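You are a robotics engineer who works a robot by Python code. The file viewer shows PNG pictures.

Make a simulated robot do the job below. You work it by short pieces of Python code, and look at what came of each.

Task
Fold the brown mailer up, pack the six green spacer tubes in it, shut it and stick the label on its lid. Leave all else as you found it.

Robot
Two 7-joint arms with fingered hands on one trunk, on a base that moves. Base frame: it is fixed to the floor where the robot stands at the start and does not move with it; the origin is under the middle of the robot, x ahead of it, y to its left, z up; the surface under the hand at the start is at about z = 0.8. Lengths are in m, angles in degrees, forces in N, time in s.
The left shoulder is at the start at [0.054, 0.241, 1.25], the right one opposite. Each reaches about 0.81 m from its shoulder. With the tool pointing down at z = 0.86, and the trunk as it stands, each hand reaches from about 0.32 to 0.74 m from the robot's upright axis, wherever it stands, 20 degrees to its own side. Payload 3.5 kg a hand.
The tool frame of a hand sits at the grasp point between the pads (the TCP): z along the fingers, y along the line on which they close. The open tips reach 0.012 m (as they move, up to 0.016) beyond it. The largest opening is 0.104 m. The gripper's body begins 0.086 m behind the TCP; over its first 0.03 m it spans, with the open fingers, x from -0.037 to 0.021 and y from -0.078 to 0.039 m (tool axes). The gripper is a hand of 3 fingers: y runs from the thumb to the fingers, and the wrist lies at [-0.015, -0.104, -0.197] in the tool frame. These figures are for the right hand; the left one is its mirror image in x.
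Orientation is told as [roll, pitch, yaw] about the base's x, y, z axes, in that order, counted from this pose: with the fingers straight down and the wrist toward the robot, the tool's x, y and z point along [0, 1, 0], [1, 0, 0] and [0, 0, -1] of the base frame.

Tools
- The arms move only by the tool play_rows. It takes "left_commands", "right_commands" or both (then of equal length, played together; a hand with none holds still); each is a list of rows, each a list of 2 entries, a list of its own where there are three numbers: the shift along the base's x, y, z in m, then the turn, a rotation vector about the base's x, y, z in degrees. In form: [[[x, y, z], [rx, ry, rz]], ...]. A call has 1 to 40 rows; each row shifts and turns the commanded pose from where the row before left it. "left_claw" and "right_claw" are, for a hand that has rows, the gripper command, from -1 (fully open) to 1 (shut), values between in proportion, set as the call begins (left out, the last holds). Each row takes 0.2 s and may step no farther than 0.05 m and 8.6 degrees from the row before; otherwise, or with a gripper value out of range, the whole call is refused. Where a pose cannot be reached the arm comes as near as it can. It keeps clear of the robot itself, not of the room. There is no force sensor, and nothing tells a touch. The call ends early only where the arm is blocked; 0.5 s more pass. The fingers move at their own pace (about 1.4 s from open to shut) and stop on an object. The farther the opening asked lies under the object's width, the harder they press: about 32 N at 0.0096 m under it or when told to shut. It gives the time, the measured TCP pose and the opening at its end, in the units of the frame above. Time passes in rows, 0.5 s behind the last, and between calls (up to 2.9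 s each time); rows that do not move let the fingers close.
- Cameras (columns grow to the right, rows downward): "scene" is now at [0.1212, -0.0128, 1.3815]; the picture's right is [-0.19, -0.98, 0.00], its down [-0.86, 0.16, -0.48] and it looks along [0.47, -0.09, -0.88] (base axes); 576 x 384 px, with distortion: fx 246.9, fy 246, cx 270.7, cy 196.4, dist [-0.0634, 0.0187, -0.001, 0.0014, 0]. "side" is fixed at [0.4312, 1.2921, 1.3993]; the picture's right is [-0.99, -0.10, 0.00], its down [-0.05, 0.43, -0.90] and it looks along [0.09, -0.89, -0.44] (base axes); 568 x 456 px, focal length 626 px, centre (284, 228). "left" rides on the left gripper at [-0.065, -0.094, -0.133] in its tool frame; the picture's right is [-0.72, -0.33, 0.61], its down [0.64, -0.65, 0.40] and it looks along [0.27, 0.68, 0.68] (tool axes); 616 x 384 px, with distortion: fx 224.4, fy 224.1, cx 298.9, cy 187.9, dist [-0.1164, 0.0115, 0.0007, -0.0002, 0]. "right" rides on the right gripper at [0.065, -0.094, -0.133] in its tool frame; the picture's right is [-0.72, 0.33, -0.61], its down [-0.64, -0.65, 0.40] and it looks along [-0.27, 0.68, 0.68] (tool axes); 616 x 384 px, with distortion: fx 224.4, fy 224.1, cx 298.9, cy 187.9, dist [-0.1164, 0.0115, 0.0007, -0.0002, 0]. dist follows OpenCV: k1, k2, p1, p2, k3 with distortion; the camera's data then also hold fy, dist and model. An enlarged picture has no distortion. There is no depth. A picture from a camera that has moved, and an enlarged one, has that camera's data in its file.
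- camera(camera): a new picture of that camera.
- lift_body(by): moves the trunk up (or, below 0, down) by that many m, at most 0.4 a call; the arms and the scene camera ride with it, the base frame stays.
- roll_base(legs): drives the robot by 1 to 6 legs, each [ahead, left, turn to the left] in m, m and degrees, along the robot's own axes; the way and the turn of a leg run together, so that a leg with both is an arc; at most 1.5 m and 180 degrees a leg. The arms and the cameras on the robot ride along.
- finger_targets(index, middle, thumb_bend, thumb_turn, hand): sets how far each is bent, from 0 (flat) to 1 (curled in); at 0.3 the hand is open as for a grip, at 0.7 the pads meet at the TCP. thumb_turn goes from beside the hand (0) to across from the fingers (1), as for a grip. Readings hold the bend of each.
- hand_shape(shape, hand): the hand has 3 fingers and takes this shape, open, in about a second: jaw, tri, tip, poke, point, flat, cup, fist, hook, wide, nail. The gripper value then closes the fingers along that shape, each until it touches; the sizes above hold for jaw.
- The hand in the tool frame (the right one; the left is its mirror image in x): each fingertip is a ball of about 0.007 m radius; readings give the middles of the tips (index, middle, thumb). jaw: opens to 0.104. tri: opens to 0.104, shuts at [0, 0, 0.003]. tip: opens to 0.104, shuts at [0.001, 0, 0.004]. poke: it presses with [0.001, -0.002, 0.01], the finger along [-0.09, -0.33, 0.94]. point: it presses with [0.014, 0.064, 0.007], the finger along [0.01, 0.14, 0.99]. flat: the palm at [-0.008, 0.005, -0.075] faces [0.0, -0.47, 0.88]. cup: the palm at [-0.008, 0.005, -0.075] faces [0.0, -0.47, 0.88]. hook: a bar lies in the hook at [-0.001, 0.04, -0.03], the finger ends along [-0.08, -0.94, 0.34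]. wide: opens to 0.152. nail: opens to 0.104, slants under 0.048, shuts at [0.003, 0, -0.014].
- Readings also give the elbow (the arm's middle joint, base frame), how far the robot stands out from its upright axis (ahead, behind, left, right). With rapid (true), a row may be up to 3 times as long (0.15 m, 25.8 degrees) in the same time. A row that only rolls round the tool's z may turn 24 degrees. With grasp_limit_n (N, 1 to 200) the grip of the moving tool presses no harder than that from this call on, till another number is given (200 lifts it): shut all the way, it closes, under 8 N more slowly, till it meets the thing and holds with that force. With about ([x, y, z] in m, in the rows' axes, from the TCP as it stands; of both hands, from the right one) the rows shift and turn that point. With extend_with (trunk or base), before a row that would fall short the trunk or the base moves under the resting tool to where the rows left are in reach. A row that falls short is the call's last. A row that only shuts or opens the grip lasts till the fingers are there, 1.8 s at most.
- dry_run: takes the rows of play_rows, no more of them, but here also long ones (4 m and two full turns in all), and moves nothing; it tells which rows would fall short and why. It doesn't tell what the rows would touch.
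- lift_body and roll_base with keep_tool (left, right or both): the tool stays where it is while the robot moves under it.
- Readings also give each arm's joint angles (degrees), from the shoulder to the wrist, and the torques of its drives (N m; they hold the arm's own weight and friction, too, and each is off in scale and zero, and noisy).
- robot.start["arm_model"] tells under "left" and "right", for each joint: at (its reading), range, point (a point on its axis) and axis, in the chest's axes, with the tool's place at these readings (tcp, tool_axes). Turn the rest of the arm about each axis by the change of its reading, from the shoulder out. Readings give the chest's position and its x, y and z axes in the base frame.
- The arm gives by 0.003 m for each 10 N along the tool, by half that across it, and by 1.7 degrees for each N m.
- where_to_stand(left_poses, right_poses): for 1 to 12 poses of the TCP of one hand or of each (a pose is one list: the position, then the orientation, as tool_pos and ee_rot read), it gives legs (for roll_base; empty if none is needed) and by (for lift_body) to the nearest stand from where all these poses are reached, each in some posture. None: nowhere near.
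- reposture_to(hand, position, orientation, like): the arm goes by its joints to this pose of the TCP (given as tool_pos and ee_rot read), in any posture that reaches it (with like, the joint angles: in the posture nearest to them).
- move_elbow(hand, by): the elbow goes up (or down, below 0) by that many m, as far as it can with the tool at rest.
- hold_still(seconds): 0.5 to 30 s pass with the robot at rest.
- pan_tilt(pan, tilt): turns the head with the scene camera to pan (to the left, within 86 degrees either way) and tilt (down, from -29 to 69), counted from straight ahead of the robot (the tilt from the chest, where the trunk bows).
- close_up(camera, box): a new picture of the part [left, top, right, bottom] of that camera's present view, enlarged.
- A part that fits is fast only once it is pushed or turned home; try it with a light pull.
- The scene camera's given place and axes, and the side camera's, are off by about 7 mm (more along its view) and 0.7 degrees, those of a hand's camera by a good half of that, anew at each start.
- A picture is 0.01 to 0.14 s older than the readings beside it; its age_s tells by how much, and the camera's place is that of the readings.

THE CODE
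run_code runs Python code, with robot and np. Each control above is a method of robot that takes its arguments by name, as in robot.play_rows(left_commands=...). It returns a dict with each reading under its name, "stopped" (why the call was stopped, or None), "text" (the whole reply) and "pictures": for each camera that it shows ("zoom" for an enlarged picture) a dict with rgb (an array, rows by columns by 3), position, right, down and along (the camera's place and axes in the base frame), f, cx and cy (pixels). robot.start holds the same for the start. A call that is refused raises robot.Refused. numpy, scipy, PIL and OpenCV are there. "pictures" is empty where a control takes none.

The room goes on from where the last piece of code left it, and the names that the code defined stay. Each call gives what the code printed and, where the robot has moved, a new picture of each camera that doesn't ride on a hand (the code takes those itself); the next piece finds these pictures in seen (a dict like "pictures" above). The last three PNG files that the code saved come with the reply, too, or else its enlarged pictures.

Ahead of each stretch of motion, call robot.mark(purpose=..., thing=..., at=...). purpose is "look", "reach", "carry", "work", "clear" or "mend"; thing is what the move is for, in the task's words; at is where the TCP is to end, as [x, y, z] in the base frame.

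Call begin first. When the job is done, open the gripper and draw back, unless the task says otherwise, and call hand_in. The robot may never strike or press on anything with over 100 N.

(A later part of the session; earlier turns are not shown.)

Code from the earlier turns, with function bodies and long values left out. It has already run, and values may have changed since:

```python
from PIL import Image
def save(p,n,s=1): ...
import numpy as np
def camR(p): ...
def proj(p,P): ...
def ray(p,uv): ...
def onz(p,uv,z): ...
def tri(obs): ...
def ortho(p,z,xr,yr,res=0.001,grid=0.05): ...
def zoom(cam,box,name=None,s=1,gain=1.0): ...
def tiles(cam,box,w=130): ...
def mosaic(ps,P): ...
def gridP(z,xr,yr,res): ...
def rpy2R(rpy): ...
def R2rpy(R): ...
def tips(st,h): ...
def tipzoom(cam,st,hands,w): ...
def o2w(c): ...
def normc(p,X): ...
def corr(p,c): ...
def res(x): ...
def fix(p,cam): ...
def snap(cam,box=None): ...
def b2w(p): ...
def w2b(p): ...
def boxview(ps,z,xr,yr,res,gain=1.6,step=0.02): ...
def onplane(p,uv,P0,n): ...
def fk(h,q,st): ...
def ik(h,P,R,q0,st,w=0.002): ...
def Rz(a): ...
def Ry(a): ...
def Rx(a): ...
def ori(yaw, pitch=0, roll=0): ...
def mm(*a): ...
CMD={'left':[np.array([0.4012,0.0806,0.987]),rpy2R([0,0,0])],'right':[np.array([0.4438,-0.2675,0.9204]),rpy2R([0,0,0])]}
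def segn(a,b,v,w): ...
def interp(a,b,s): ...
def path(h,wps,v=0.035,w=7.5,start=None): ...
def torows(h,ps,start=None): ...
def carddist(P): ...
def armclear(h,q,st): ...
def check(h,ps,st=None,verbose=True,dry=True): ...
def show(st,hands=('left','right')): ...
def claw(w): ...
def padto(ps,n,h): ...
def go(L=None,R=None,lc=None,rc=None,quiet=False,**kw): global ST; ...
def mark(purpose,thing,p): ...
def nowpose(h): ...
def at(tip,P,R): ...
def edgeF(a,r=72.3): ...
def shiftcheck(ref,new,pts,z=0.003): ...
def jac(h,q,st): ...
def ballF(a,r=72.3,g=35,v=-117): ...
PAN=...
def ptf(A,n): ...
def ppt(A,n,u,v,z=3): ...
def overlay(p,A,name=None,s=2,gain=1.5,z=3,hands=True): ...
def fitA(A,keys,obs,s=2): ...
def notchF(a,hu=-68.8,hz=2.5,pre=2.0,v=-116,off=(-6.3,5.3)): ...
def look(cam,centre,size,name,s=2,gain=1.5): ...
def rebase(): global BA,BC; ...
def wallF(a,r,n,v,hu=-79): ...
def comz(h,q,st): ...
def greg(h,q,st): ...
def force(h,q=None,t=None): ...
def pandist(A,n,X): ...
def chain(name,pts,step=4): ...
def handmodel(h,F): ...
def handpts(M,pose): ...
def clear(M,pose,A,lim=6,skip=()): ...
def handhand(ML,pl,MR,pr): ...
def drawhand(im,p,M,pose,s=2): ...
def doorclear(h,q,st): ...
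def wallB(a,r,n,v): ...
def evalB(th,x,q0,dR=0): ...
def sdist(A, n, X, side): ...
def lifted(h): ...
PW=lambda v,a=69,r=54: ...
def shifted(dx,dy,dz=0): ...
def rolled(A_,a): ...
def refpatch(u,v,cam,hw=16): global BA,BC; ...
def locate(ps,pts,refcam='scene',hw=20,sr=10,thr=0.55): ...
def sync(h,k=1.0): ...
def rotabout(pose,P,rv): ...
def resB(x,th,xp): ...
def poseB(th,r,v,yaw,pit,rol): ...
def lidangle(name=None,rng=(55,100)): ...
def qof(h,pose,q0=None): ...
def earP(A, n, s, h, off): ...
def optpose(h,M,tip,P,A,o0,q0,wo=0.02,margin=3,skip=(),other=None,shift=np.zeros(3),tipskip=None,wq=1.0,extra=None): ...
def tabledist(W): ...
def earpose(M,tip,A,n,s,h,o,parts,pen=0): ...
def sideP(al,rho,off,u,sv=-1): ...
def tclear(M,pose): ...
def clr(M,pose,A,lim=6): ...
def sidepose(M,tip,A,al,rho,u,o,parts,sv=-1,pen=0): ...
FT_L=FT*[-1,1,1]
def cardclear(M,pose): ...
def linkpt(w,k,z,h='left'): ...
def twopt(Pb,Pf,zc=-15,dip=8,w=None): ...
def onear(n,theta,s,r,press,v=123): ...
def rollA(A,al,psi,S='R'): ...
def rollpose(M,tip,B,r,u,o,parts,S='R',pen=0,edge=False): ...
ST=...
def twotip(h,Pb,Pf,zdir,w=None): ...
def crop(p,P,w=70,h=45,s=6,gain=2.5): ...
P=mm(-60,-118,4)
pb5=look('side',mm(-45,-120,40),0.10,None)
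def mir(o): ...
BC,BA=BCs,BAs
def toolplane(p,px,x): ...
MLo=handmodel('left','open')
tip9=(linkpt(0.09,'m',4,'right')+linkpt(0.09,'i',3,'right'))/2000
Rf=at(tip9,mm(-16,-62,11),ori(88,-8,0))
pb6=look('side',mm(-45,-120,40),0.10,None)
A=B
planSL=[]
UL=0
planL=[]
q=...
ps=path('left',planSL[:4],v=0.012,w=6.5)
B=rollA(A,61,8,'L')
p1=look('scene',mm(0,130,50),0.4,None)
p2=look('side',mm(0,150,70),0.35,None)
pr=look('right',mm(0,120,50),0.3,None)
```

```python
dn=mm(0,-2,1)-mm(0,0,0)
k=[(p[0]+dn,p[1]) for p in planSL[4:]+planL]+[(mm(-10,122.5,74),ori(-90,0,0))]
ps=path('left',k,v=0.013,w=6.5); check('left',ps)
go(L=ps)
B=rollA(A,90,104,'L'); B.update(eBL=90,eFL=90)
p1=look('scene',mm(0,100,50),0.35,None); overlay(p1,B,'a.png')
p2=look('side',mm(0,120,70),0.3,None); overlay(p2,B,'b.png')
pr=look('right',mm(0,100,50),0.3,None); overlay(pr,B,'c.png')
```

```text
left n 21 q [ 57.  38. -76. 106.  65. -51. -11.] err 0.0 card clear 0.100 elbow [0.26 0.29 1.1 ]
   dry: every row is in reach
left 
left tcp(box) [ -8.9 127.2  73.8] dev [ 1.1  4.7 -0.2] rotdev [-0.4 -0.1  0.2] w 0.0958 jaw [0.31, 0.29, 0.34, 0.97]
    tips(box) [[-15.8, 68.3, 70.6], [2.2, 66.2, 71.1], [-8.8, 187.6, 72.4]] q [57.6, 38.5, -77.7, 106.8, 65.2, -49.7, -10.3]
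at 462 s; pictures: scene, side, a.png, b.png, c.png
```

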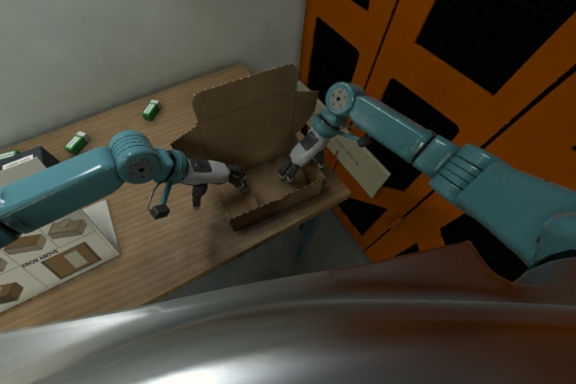

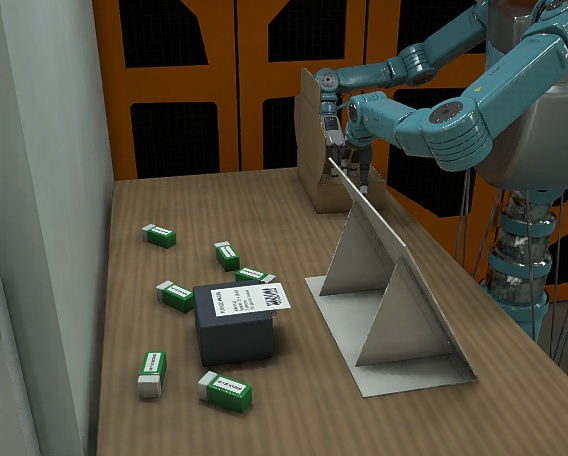

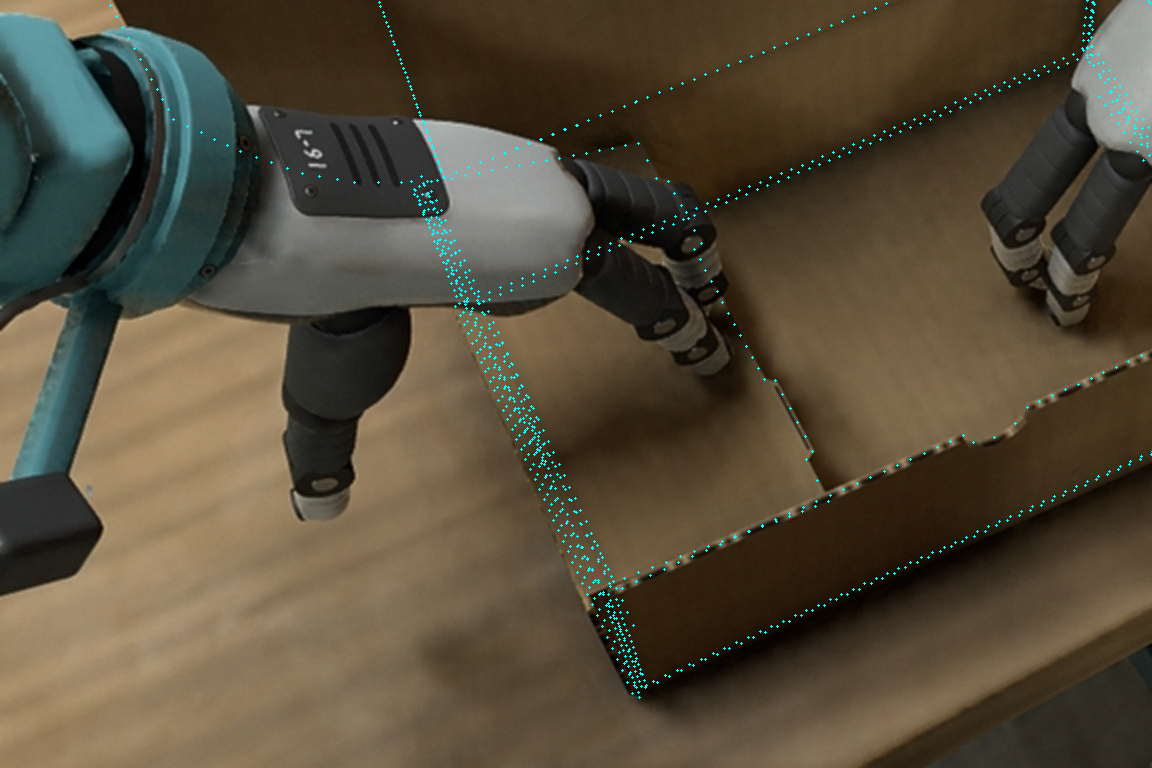

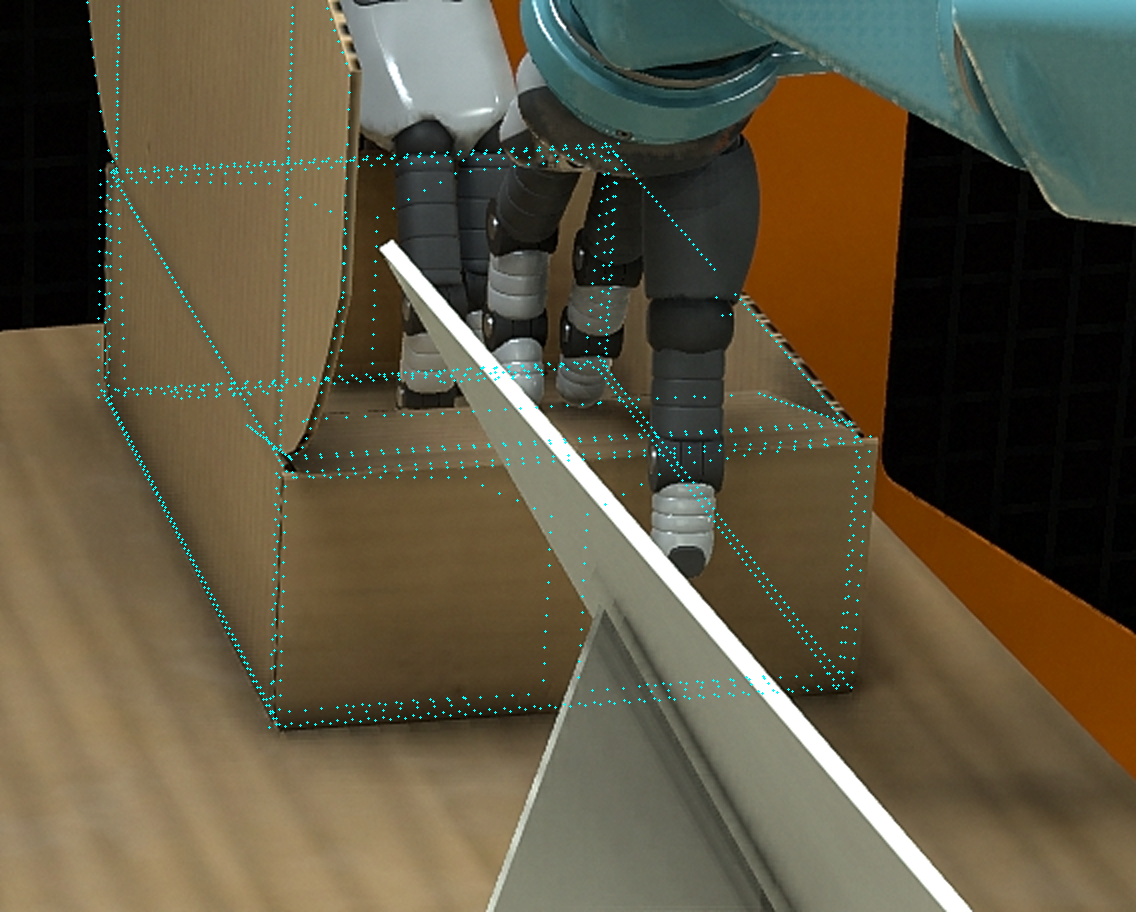

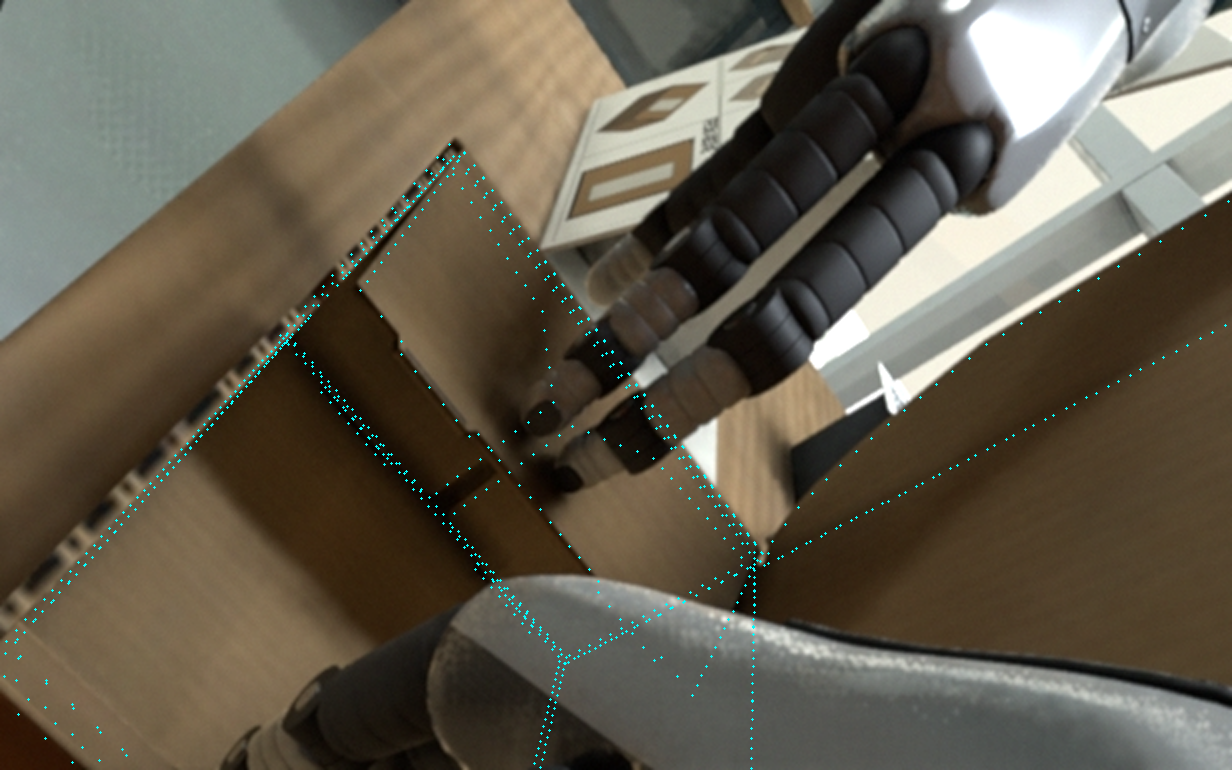

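```python
ST=robot.finger_targets(thumb_bend=0.66,hand='left'); show(ST,['left'])
k=[(mm(-10,121.5,60),ori(-90,0,0)),(mm(-10,122,46),ori(-90,0,0))]
go(L=path('left',k,v=0.008))
ST=robot.finger_targets(index=0.78,middle=0.78,hand='left'); show(ST,['left'])
B=rollA(A,90,150,'L'); B.update(eBL=90,eFL=90)
pr=look('right',mm(0,100,40),0.3,None); overlay(pr,B,'c.png')
```

```text
left tcp(box) [ -9.  127.   74.2] dev [1.  4.5 0.2] rotdev [-0.4 -0.1  0.2] w 0.0583 fingers [0.31, 0.3, 0.48, 0.98]
    tips(box) [[-15.8, 68.1, 71.0], [2.8, 67.5, 70.0], [-14.8, 141.3, 70.9]] q [57.6, 38.5, -77.7, 106.9, 64.9, -49.9, -10.0]
left tcp(box) [-11.2 122.4  45.6] dev [-1.2  0.4 -0.4] rotdev [-0.4 -0.1  0.2] w 0.0577 fingers [0.31, 0.3, 0.47, 0.98]
    tips(box) [[-18.1, 63.4, 42.4], [-0.7, 62.1, 42.0], [-17.1, 136.6, 42.3]] q [55.0, 37.0, -78.8, 103.0, 63.6, -46.7, -12.4]
left tcp(box) [-10.5 121.6  44.2] dev [-0.5 -0.4 -1.8] rotdev [-0.4 -0.   0.2] w 0.0323 fingers [0.49, 0.42, 0.65, 0.99]
    tips(box) [[-22.5, 88.6, 38.5], [1.0, 78.6, 38.8], [-16.2, 137.1, 41.1]] q [55.1, 36.9, -78.8, 102.8, 63.6, -46.9, -12.4]
at 468 s; pictures: scene, side, c.png
```

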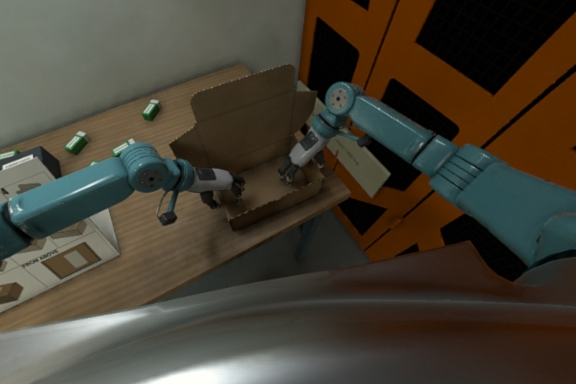

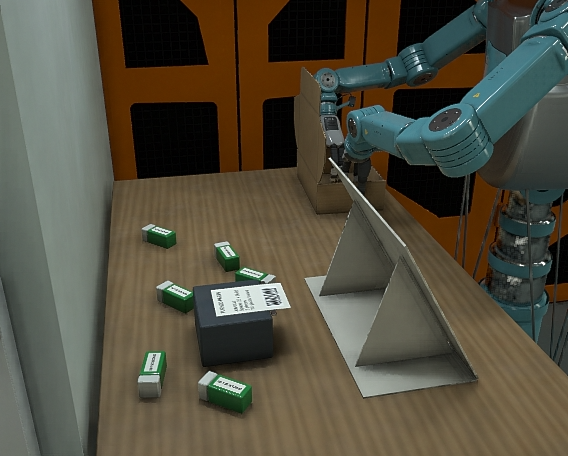

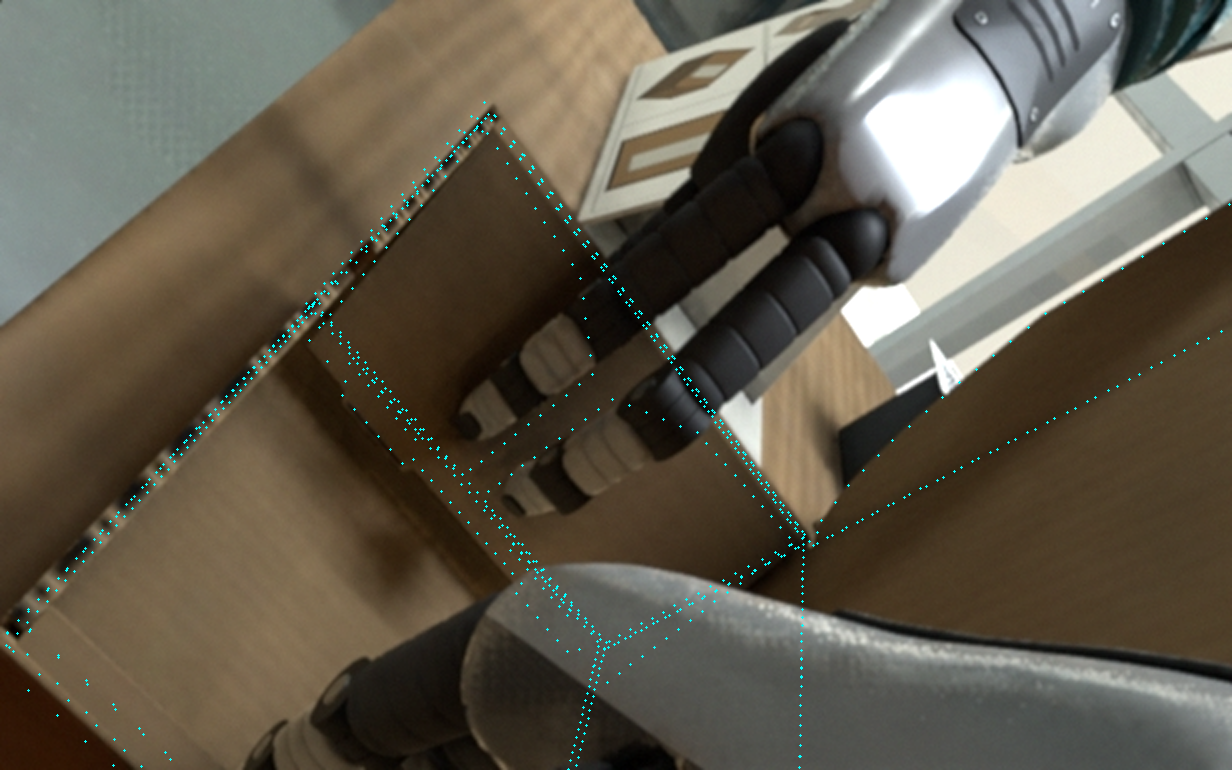

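```python
ps=path('left',[(mm(-10,122.5,34),ori(-90,0,0))],v=0.004); ps+=[ps[-1]]*6
go(L=ps)
ST=robot.hold_still(seconds=1.5); show(ST,['left'])
B=rollA(A,90,180,'L'); B.update(eBL=90,eFL=90)
pr=look('right',mm(0,115,30),0.22,'c.png',gain=2.6)
p1=look('scene',mm(0,100,40),0.3,None); overlay(p1,B,'a.png')
```

```text
left tcp(box) [-10.3 125.5  33.6] dev [-0.3  3.  -0.4] rotdev [-0.4 -0.1  0.2] w 0.027 fingers [0.52, 0.42, 0.65, 1.0]
    tips(box) [[-21.4, 96.0, 27.8], [1.2, 82.6, 28.2], [-12.4, 137.7, 31.6]] q [54.1, 36.6, -79.2, 101.6, 63.1, -45.8, -13.3]
left tcp(box) [-10.4 125.7  33.5] dev [-0.4  3.2 -0.5] rotdev [-0.3 -0.1  0.2] w 0.0269 fingers [0.52, 0.42, 0.65, 1.0]
    tips(box) [[-20.8, 97.1, 28.3], [1.1, 82.7, 28.0], [-12.5, 137.8, 31.5]] q [54.1, 36.6, -79.2, 101.6, 63.1, -45.8, -13.3]
at 472 s; pictures: scene, side, c.png, a.png
```

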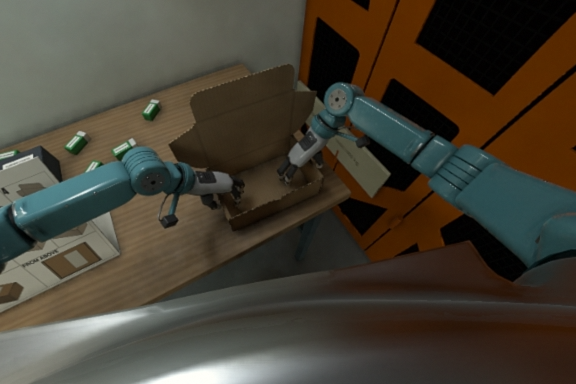

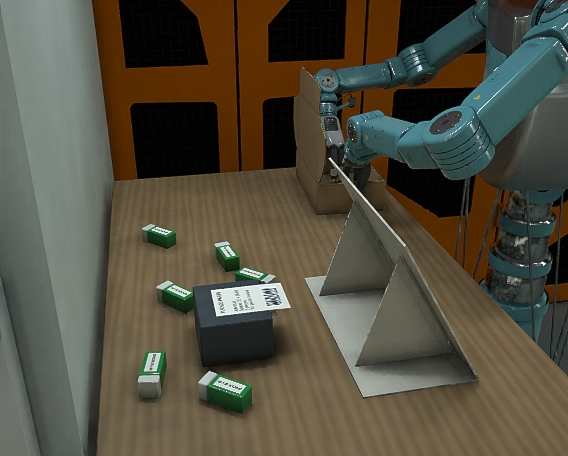

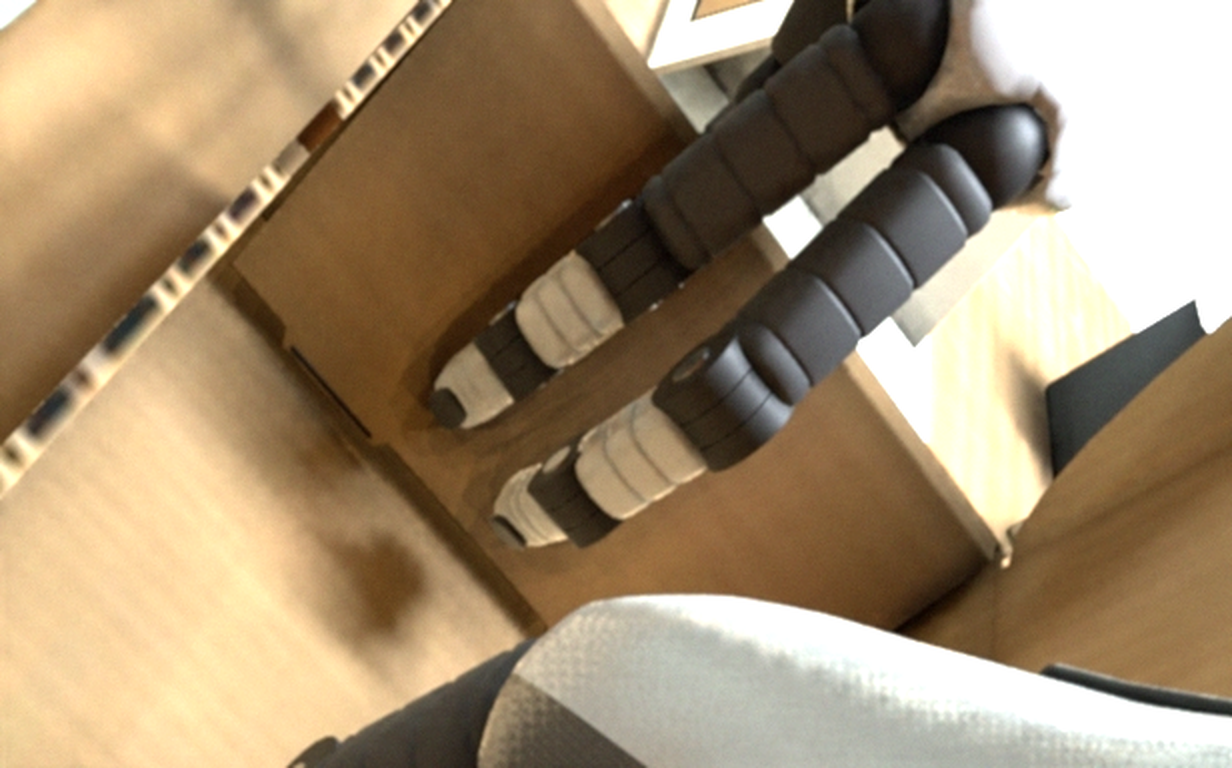

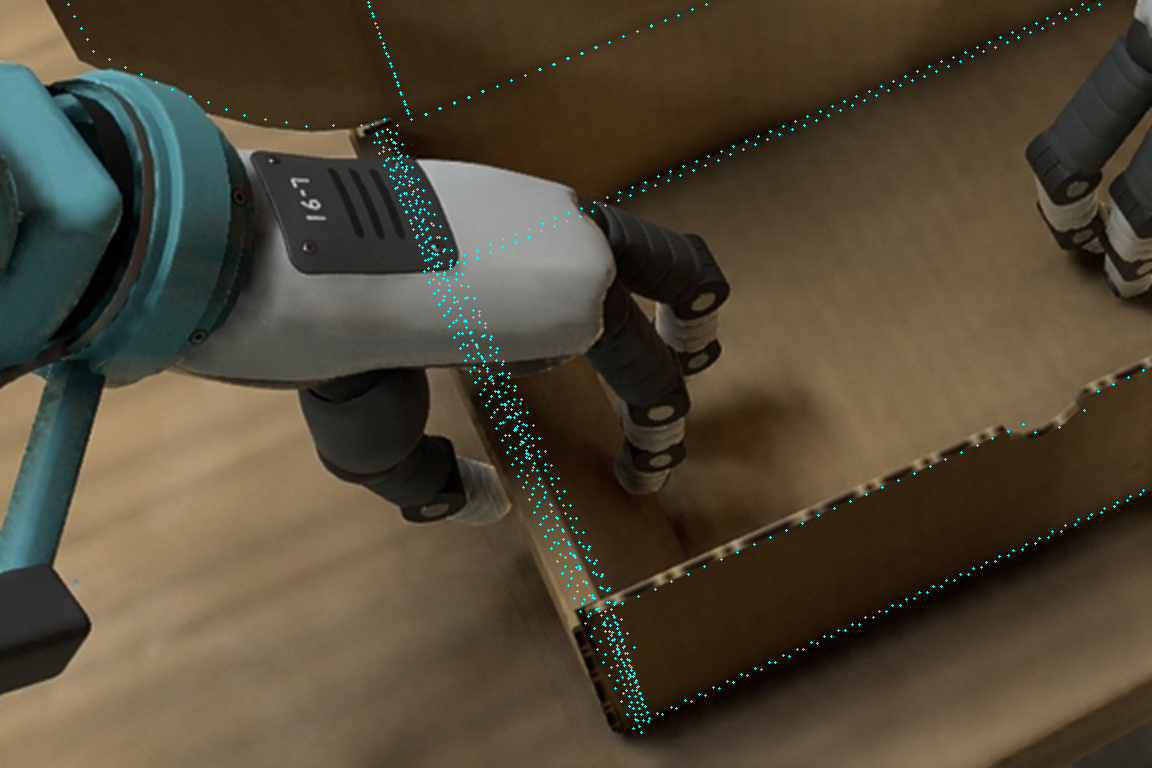

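```python
ST=robot.finger_targets(index=0.82,middle=0.82,hand='left'); show(ST,['left'])
ST=robot.hold_still(seconds=1.5); show(ST,['left'])
pr=look('right',mm(0,115,30),0.22,'c.png',gain=2.6)
p1=look('scene',mm(0,100,40),0.3,None); overlay(p1,B,'a.png')
```

```text
left tcp(box) [-11.  122.3  31.5] dev [-1.  -0.2 -2.5] rotdev [-0.2  0.   0.1] w 0.0216 fingers [0.59, 0.63, 0.64, 1.0]
    tips(box) [[-18.4, 102.3, 26.6], [-0.3, 103.0, 30.0], [-10.3, 138.6, 28.8]] q [54.0, 36.1, -79.3, 101.2, 63.2, -45.6, -13.4]
left tcp(box) [-11.1 122.1  31.5] dev [-1.1 -0.4 -2.5] rotdev [-0.2  0.   0. ] w 0.0215 fingers [0.59, 0.63, 0.64, 1.0]
    tips(box) [[-18.5, 102.1, 26.6], [0.1, 103.9, 30.4], [-10.3, 138.4, 28.8]] q [54.0, 36.1, -79.3, 101.1, 63.3, -45.6, -13.5]
at 474 s; pictures: scene, side, c.png, a.png
```

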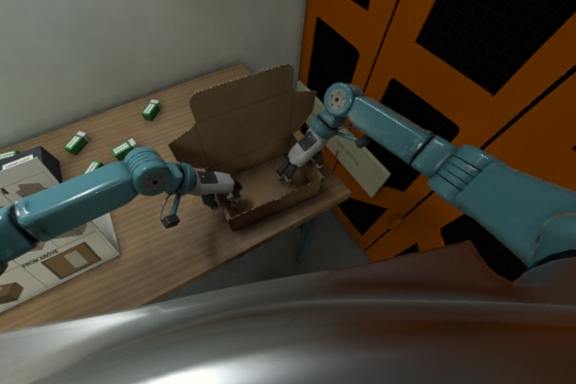

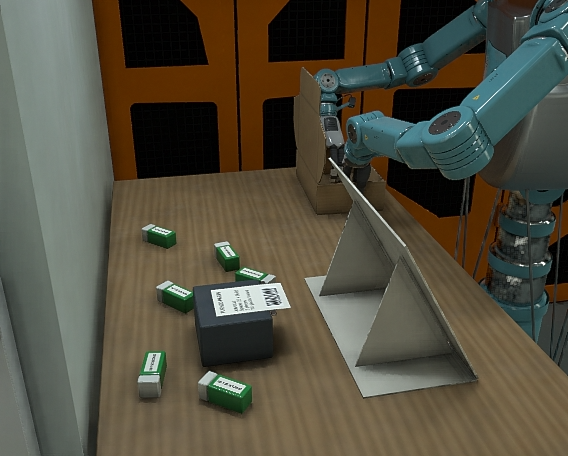

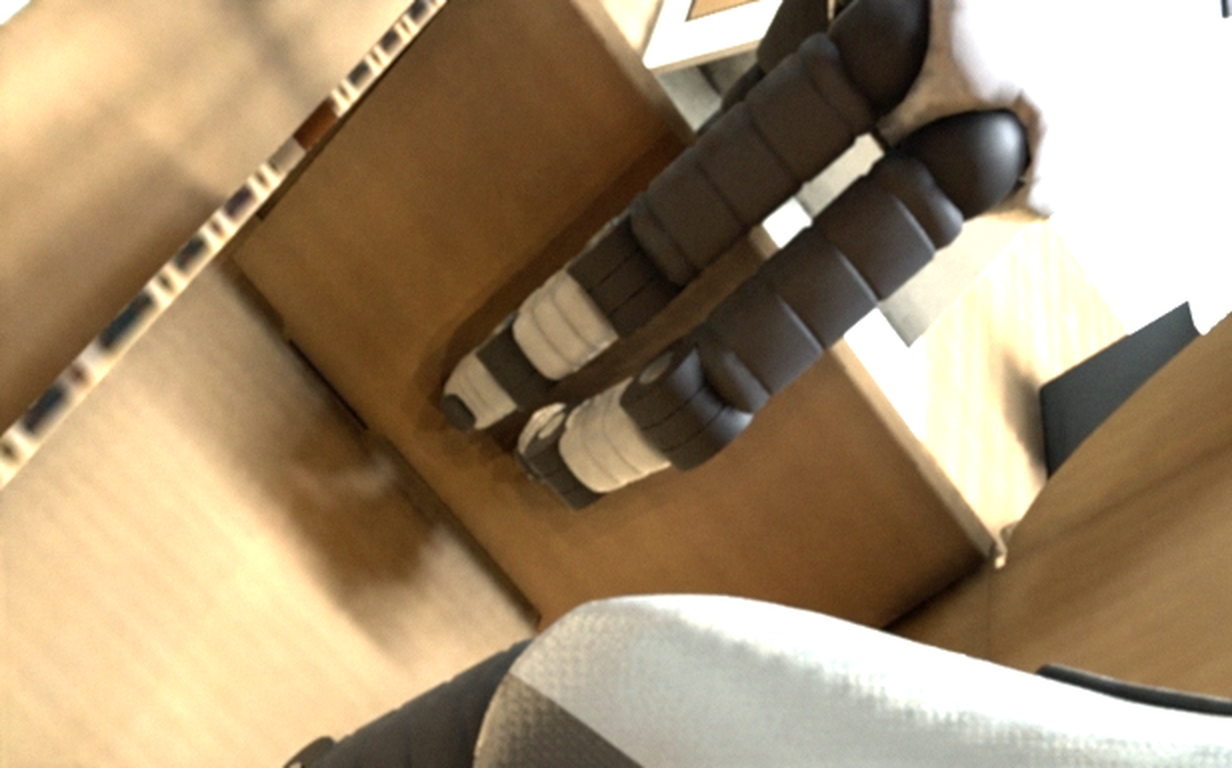

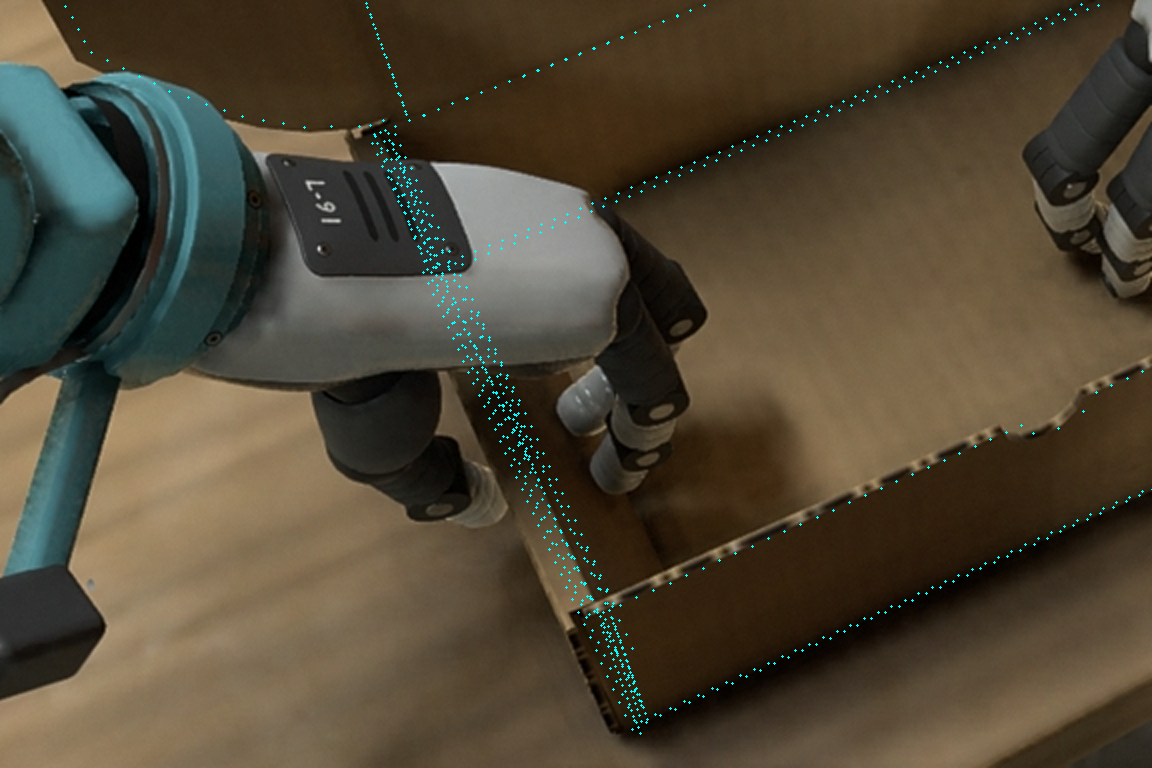

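```python
go(L=[tuple(CMD['left'])]*5,lc=1.0,grasp_limit_n=25)
ST=robot.hold_still(seconds=1.5); show(ST,['left']); print(force('left'),force('right'))
pr=look('right',mm(0,115,30),0.22,'c.png',gain=2.6)
p1=look('scene',mm(0,100,40),0.3,None); overlay(p1,B,'a.png')
```

```text
left tcp(box) [ -9.9 124.2  31.2] dev [ 0.1  1.7 -2.8] rotdev [-0.3 -0.1  0.3] w 0.0111 jaw [0.67, 0.67, 0.68, 1.0]
    tips(box) [[-15.5, 111.8, 28.1], [1.1, 111.1, 29.5], [-9.6, 130.3, 30.7]] q [54.0, 36.3, -79.3, 101.1, 63.0, -45.6, -13.4]
left tcp(box) [ -9.8 124.   31.4] dev [ 0.2  1.5 -2.6] rotdev [-0.3 -0.2  0.4] w 0.0106 jaw [0.67, 0.67, 0.69, 1.0]
    tips(box) [[-16.7, 113.3, 27.9], [1.2, 111.0, 29.7], [-9.7, 131.3, 28.7]] q [54.0, 36.4, -79.3, 101.1, 63.0, -45.6, -13.3]
[-0.6 -4.7 -0.8] [ -1.2   2.5 -20.2]
at 478 s; pictures: scene, side, c.png, a.png
```

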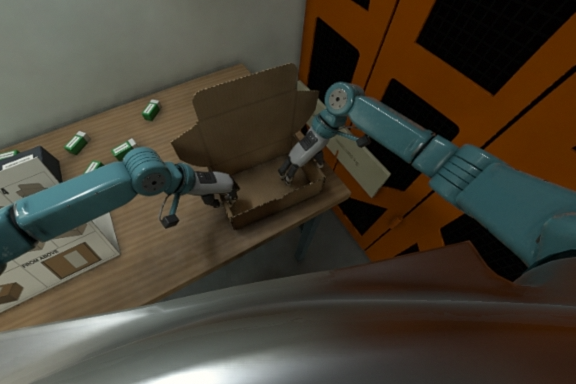

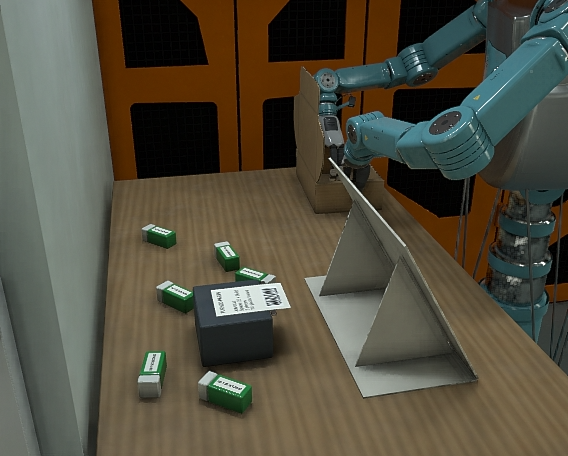

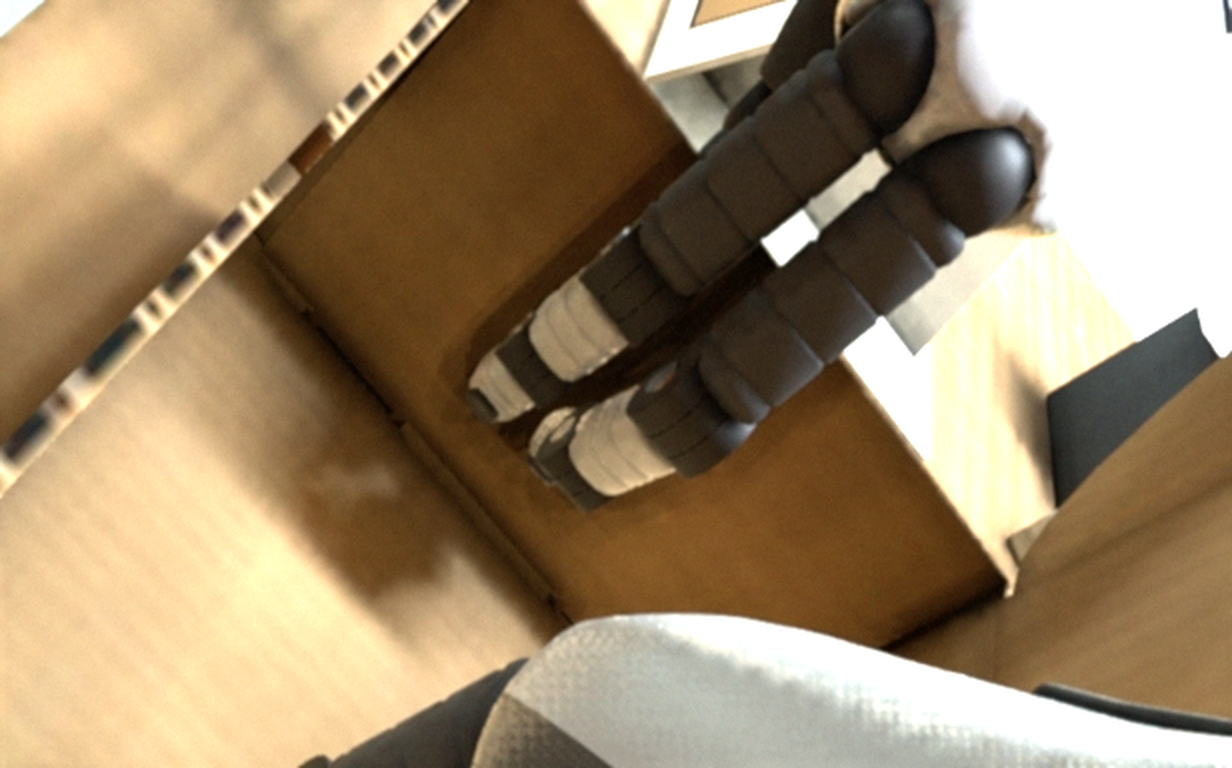

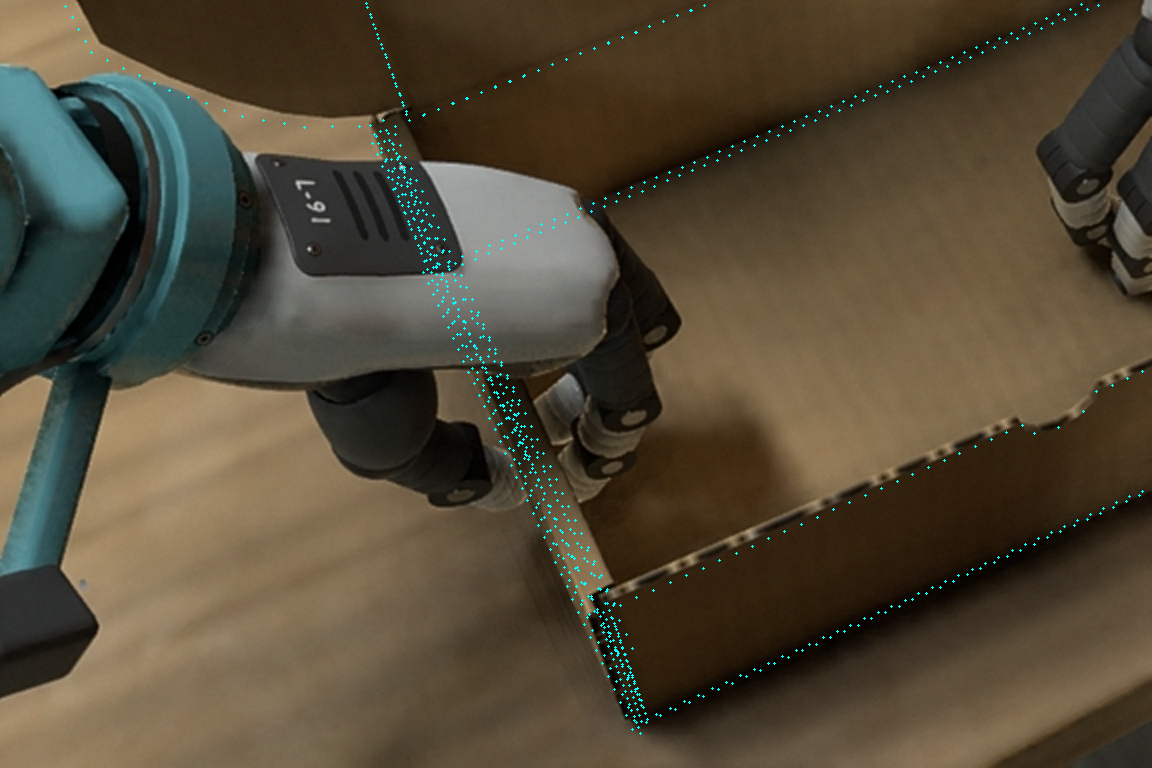

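```python
import inspect, time
A.update(oL=90,sL=72,iL=108,eBL=90,eFL=90)
show(ST)
ps=look('scene',mm(0,0,70),0.55,None); overlay(ps,A,'a.png')
pd=look('side',mm(0,0,120),0.6,None); overlay(pd,A,'b.png')
pr=snap('right'); overlay(pr,A,'c.png')
print(PAN)
```

```text
left tcp(box) [ -9.8 124.   31.4] dev [ 0.2  1.5 -2.6] rotdev [-0.3 -0.2  0.4] w 0.0106 jaw [0.67, 0.67, 0.69, 1.0]
    tips(box) [[-16.7, 113.3, 27.9], [1.2, 111.0, 29.7], [-9.7, 131.3, 28.7]] q [54.0, 36.4, -79.3, 101.1, 63.0, -45.6, -13.3]
right tcp(box) [ -11.4 -112.2   19.3] dev [4.3 1.4 9.7] rotdev [ 1.9 -0.5 -0.1] w 0.0903 jaw [0.35, 0.37, 0.35, 0.98]
    tips(box) [[-17.6, -61.5, 9.1], [-0.2, -61.8, 8.6], [-11.8, -164.9, 21.4]] q [47.5, 28.5, -49.8, 72.1, 77.9, -80.0, -79.9]
{'base': (None, None, None, [(-79, 125.5), (79, 125.5), (79, -125.5), (-79, -125.5)]), 'F': ('base', (-79, 0), (0, 1), [(-79, 122.3), (-79, -122.3), (-151.3, -122.3), (-151.3, -10.5), (-144, -7), (-141, 0), (-144, 7), (-151.3, 10.5), (-151.3, 122.3)]), 'B': ('base', (79, 0), (0, -1), [(79, 122.3), (151.5, 122.3), (151.5, -122.3), (79, -122.3)]), 'lid': ('B', (151.5, 0), (0, -1), [(151.5, 114.3), (305.4, 114.3), (305.4, -114.3), (151.5, -114.3)]), 'tuck': ('lid', (305.4, 0), (0, -1), [(305.4, 109.5), (353, 109.5), (362, 107), (369.5, 99), (372, 90), (372, -90), (369.5, -99), (362, -107), (353, -109.5), (305.4, -109.5)]), 'eBL': ('B', (0, 122.3), (1, 0), [(82, 122.3), (149.3, 122.3), (146, 172.4), (133.4, 196.4), (86, 196.4), (82, 192.5)]), 'eFL': ('F', (0, 122.3), (1, 0), [(-82, 122.3), (-149.3, 122.3), (-146, 172.4), (-133.4, 196.4), (-86, 196.4), (-82, 192.5)]), 'oL': ('base', (0, 125.5), (1, 0), [(-80.5, 125.5), (80.5, 125.5), (80.5, 198.3), (-80.5, 198.3)]), 'sL': ('oL', (0, 198.3), (1, 0), [(-76, 198.3), (76, 198.3), (76, 204.7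), (-76, 204.7)]), 'iL': ('sL', (0, 204.7), (1, 0), [(-76, 204.7), (76, 204.7), (72.6, 275.3), (57, 275.3), (55, 278.4), (28, 278.4), (26.5, 275.3), (-26.5, 275.3), (-28, 278.4), (-55, 278.4), (-57, 275.3), (-72.6, 275.3)]), 'dL': ('lid', (0, 114.3), (1, 0), [(154.5, 114.3), (299, 114.3), (276.5, 178), (219.7, 178), (197, 166), (178, 153), (165, 140), (157, 127)]), 'eBR': ('B', (0, -122.3), (-1, 0), [(82, -122.3), (149.3, -122.3), (146, -172.4), (133.4, -196.4), (86, -196.4), (82, -192.5)]), 'eFR': ('F', (0, -122.3), (-1, 0), [(-82, -122.3), (-149.3, -122.3), (-146, -172.4), (-133.4, -196.4), (-86, -196.4), (-82, -192.5)]), 'oR': ('base', (0, -125.5), (-1, 0), [(-80.5, -125.5), (80.5, -125.5), (80.5, -198.3), (-80.5, -198.3)]), 'sR': ('oR', (0, -198.3), (-1, 0), [(-76, -198.3), (76, -198.3), (76, -204.7), (-76, -204.7)]), 'iR': ('sR', (0, -204.7), (-1, 0), [(-76, -204.7), (76, -204.7), (72.6, -275.3), (57, -275.3), (55, -278.4), (28, -278.4), (26.5, -275.3), (-26.5, -275.3), (-28, -278.4), (-55, -278.4), (-57, -275.3), (-72.6, -275.3)]), 'dR': ('lid', (0, -114.3), (-1, 0), [(154.5, -114.3), (299, -114.3), (276.5, -178), (219.7, -178), (197, -166), (178, -153), (165, -140), (157, -127)])}
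at 478 s; pictures: a.png, b.png, c.png
```

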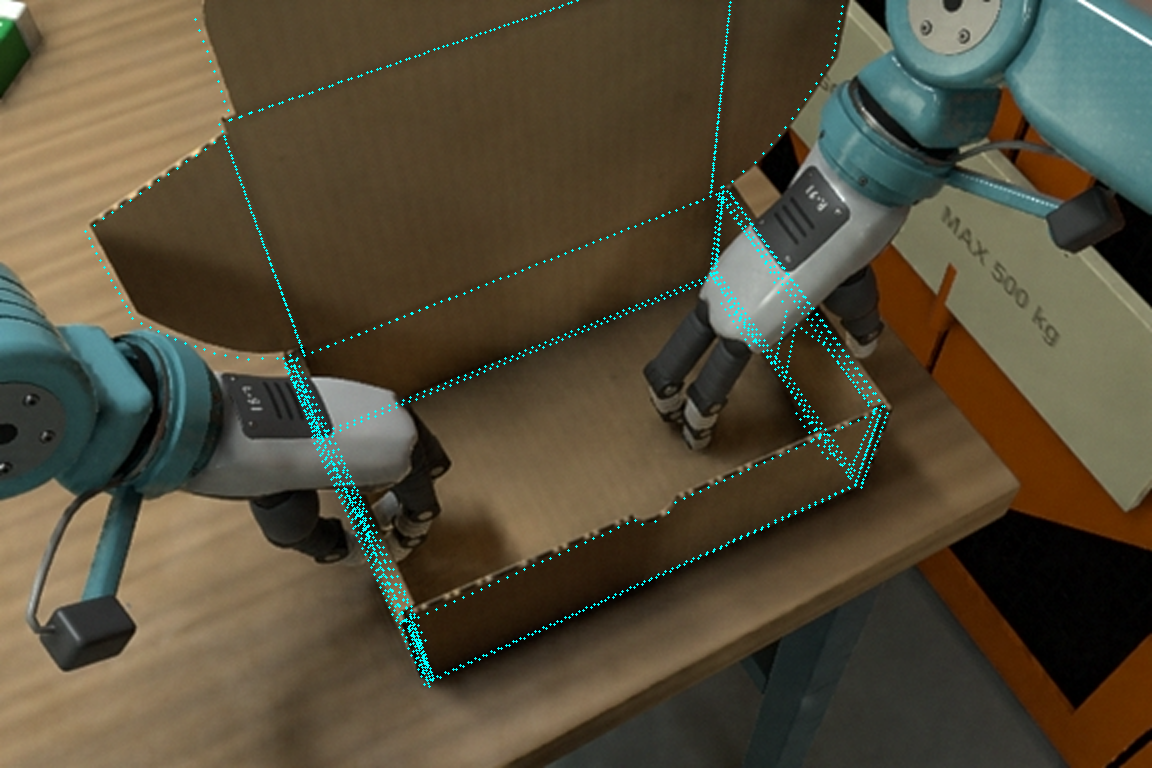

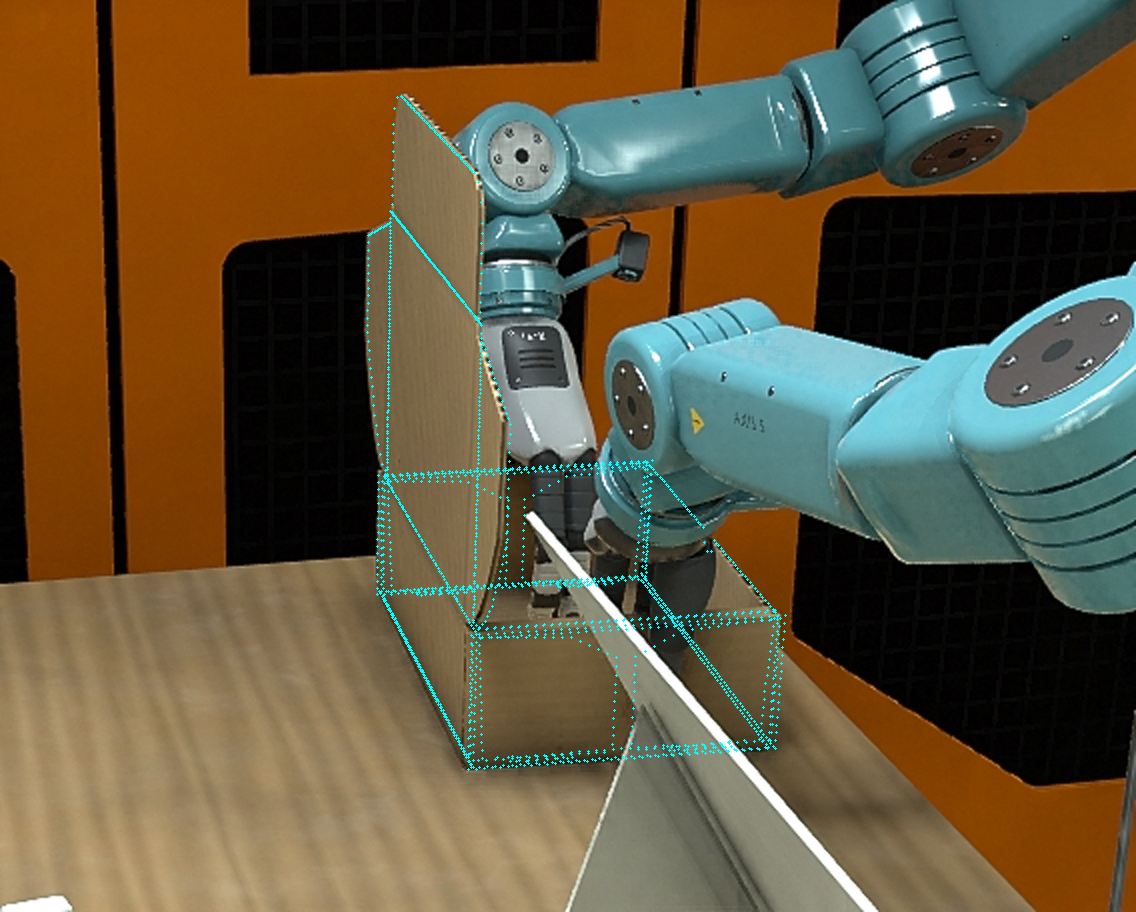

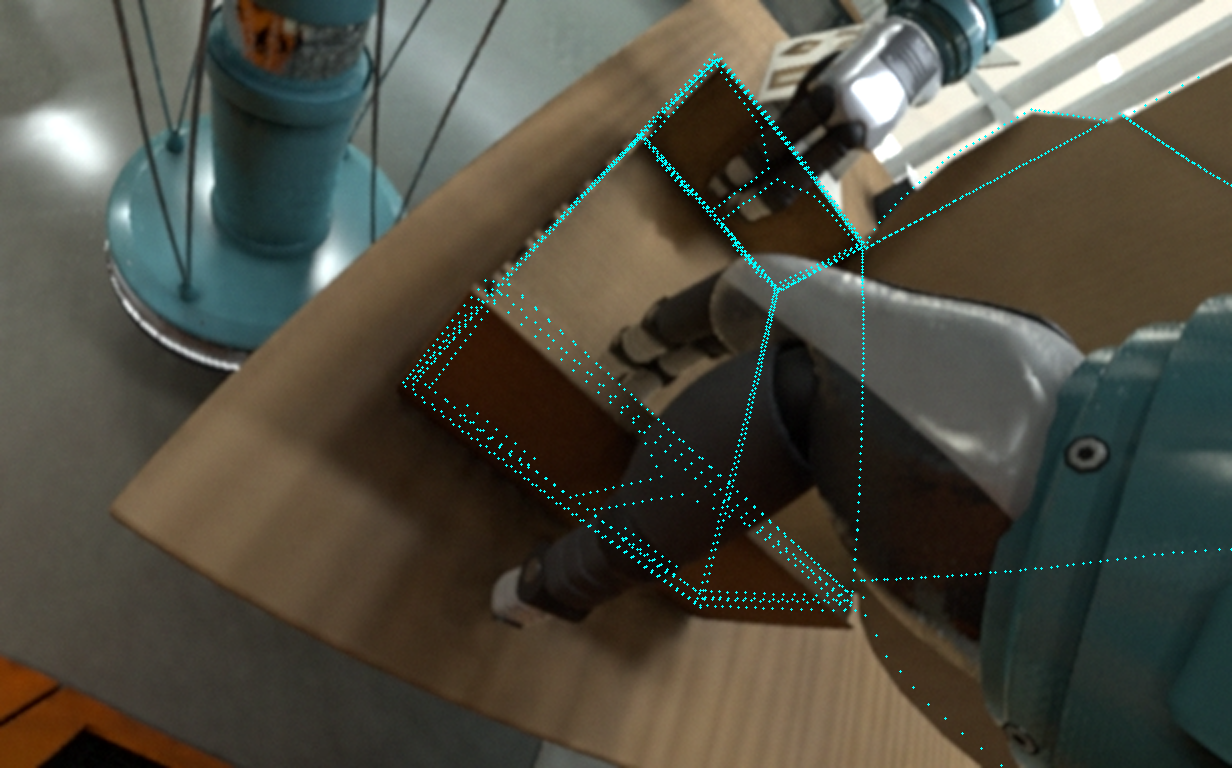

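```python
(pp,w)=twotip('right',(50,119.5,84.5),(-58,119.5,85.7),(0,np.cos(np.radians(28)),-np.sin(np.radians(28))))
print(w,(w2b(pp[0])*1000).round(1),R2rpy(pp[1]))
MR=handmodel('right',w); ML=handmodel('left',0.0106); pl=nowpose('left')
print(clr(MR,pp,A,12), handhand(ML,pl,MR,pp))
for name,h in (('pl','left'),): pass
r0=nowpose('right')
hov=(pp[0]+[0,0,0.010],pp[1])
up=(r0[0]+np.array([0,0,0.090])+Rz(BA)@np.array([0,0.005,0]),r0[1])
mid=interp(up,hov,0.55); mid=(mid[0]+np.array([0,0,0.02])+Rz(BA)@np.array([-0.015,0,0]),mid[1])
ps=path('right',[(r0[0]+[0,0,0.004],r0[1],0.015),up+(0.03,),mid,(hov[0]+np.array([0,0,0.012])+Rz(BA)@np.array([0,-0.03,0]),hov[1]),hov+(0.02,)],w=8)
for p in ps: print((w2b(p[0])*1000).round(0),clr(MR,p,A,12),handhand(ML,pl,MR,p))
check('right',ps)
```

```text
0.09378083252382202 [ -4.3 119.4  91.4] [61.8791 -4.9968 17.7117]
{'middle/eBL': 7.6, 'thumb/eFL': 7.3, 'thumb/oL': 3.9, 'middle/oL': 4.0, 'thumb/sL': -0.2, 'middle/sL': -0.2, 'thumb/iL': 1.2, 'middle/iL': 1.2} 14.2
[ -13. -113.   23.] {'index/base': 4.2, 'middle/base': 3.5, 'table': 6.5} 118.7
[ -13. -111.   52.] {} 118.6
[ -13. -109.   81.] {} 120.1
[ -13. -108.  109.] {} 123.4
[-14. -92. 111.] {} 110.7
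[-15. -76. 113.] {} 97.8
[-17. -61. 115.] {} 86.0
[-18. -45. 117.] {} 73.3
[-19. -30. 119.] {} 59.6
[-21. -14. 121.] {} 47.1
[-22.   2. 123.] {} 35.8
[-23.  17. 125.] {} 26.0
[-20.  29. 123.] {} 20.4
[-17.  41. 121.] {} 17.1
[-14.  53. 119.] {} 16.0
[-11.  65. 117.] {} 16.7
[ -7.  77. 115.] {} 18.9
[ -4.  89. 113.] {} 21.4
[ -4. 104. 107.] {} 17.8
[ -4. 119. 101.] {'thumb/sL': 9.8, 'middle/sL': 9.8, 'thumb/iL': 11.2, 'middle/iL': 11.2} 14.0
right n 20 q [ 15.  15. -34.  97.  68. -40.  15.] err 0.0 card clear 0.261 elbow [ 0.13 -0.41  0.96]
   dry: every row is in reach
right
at 478 s; pictures: scene, side
```

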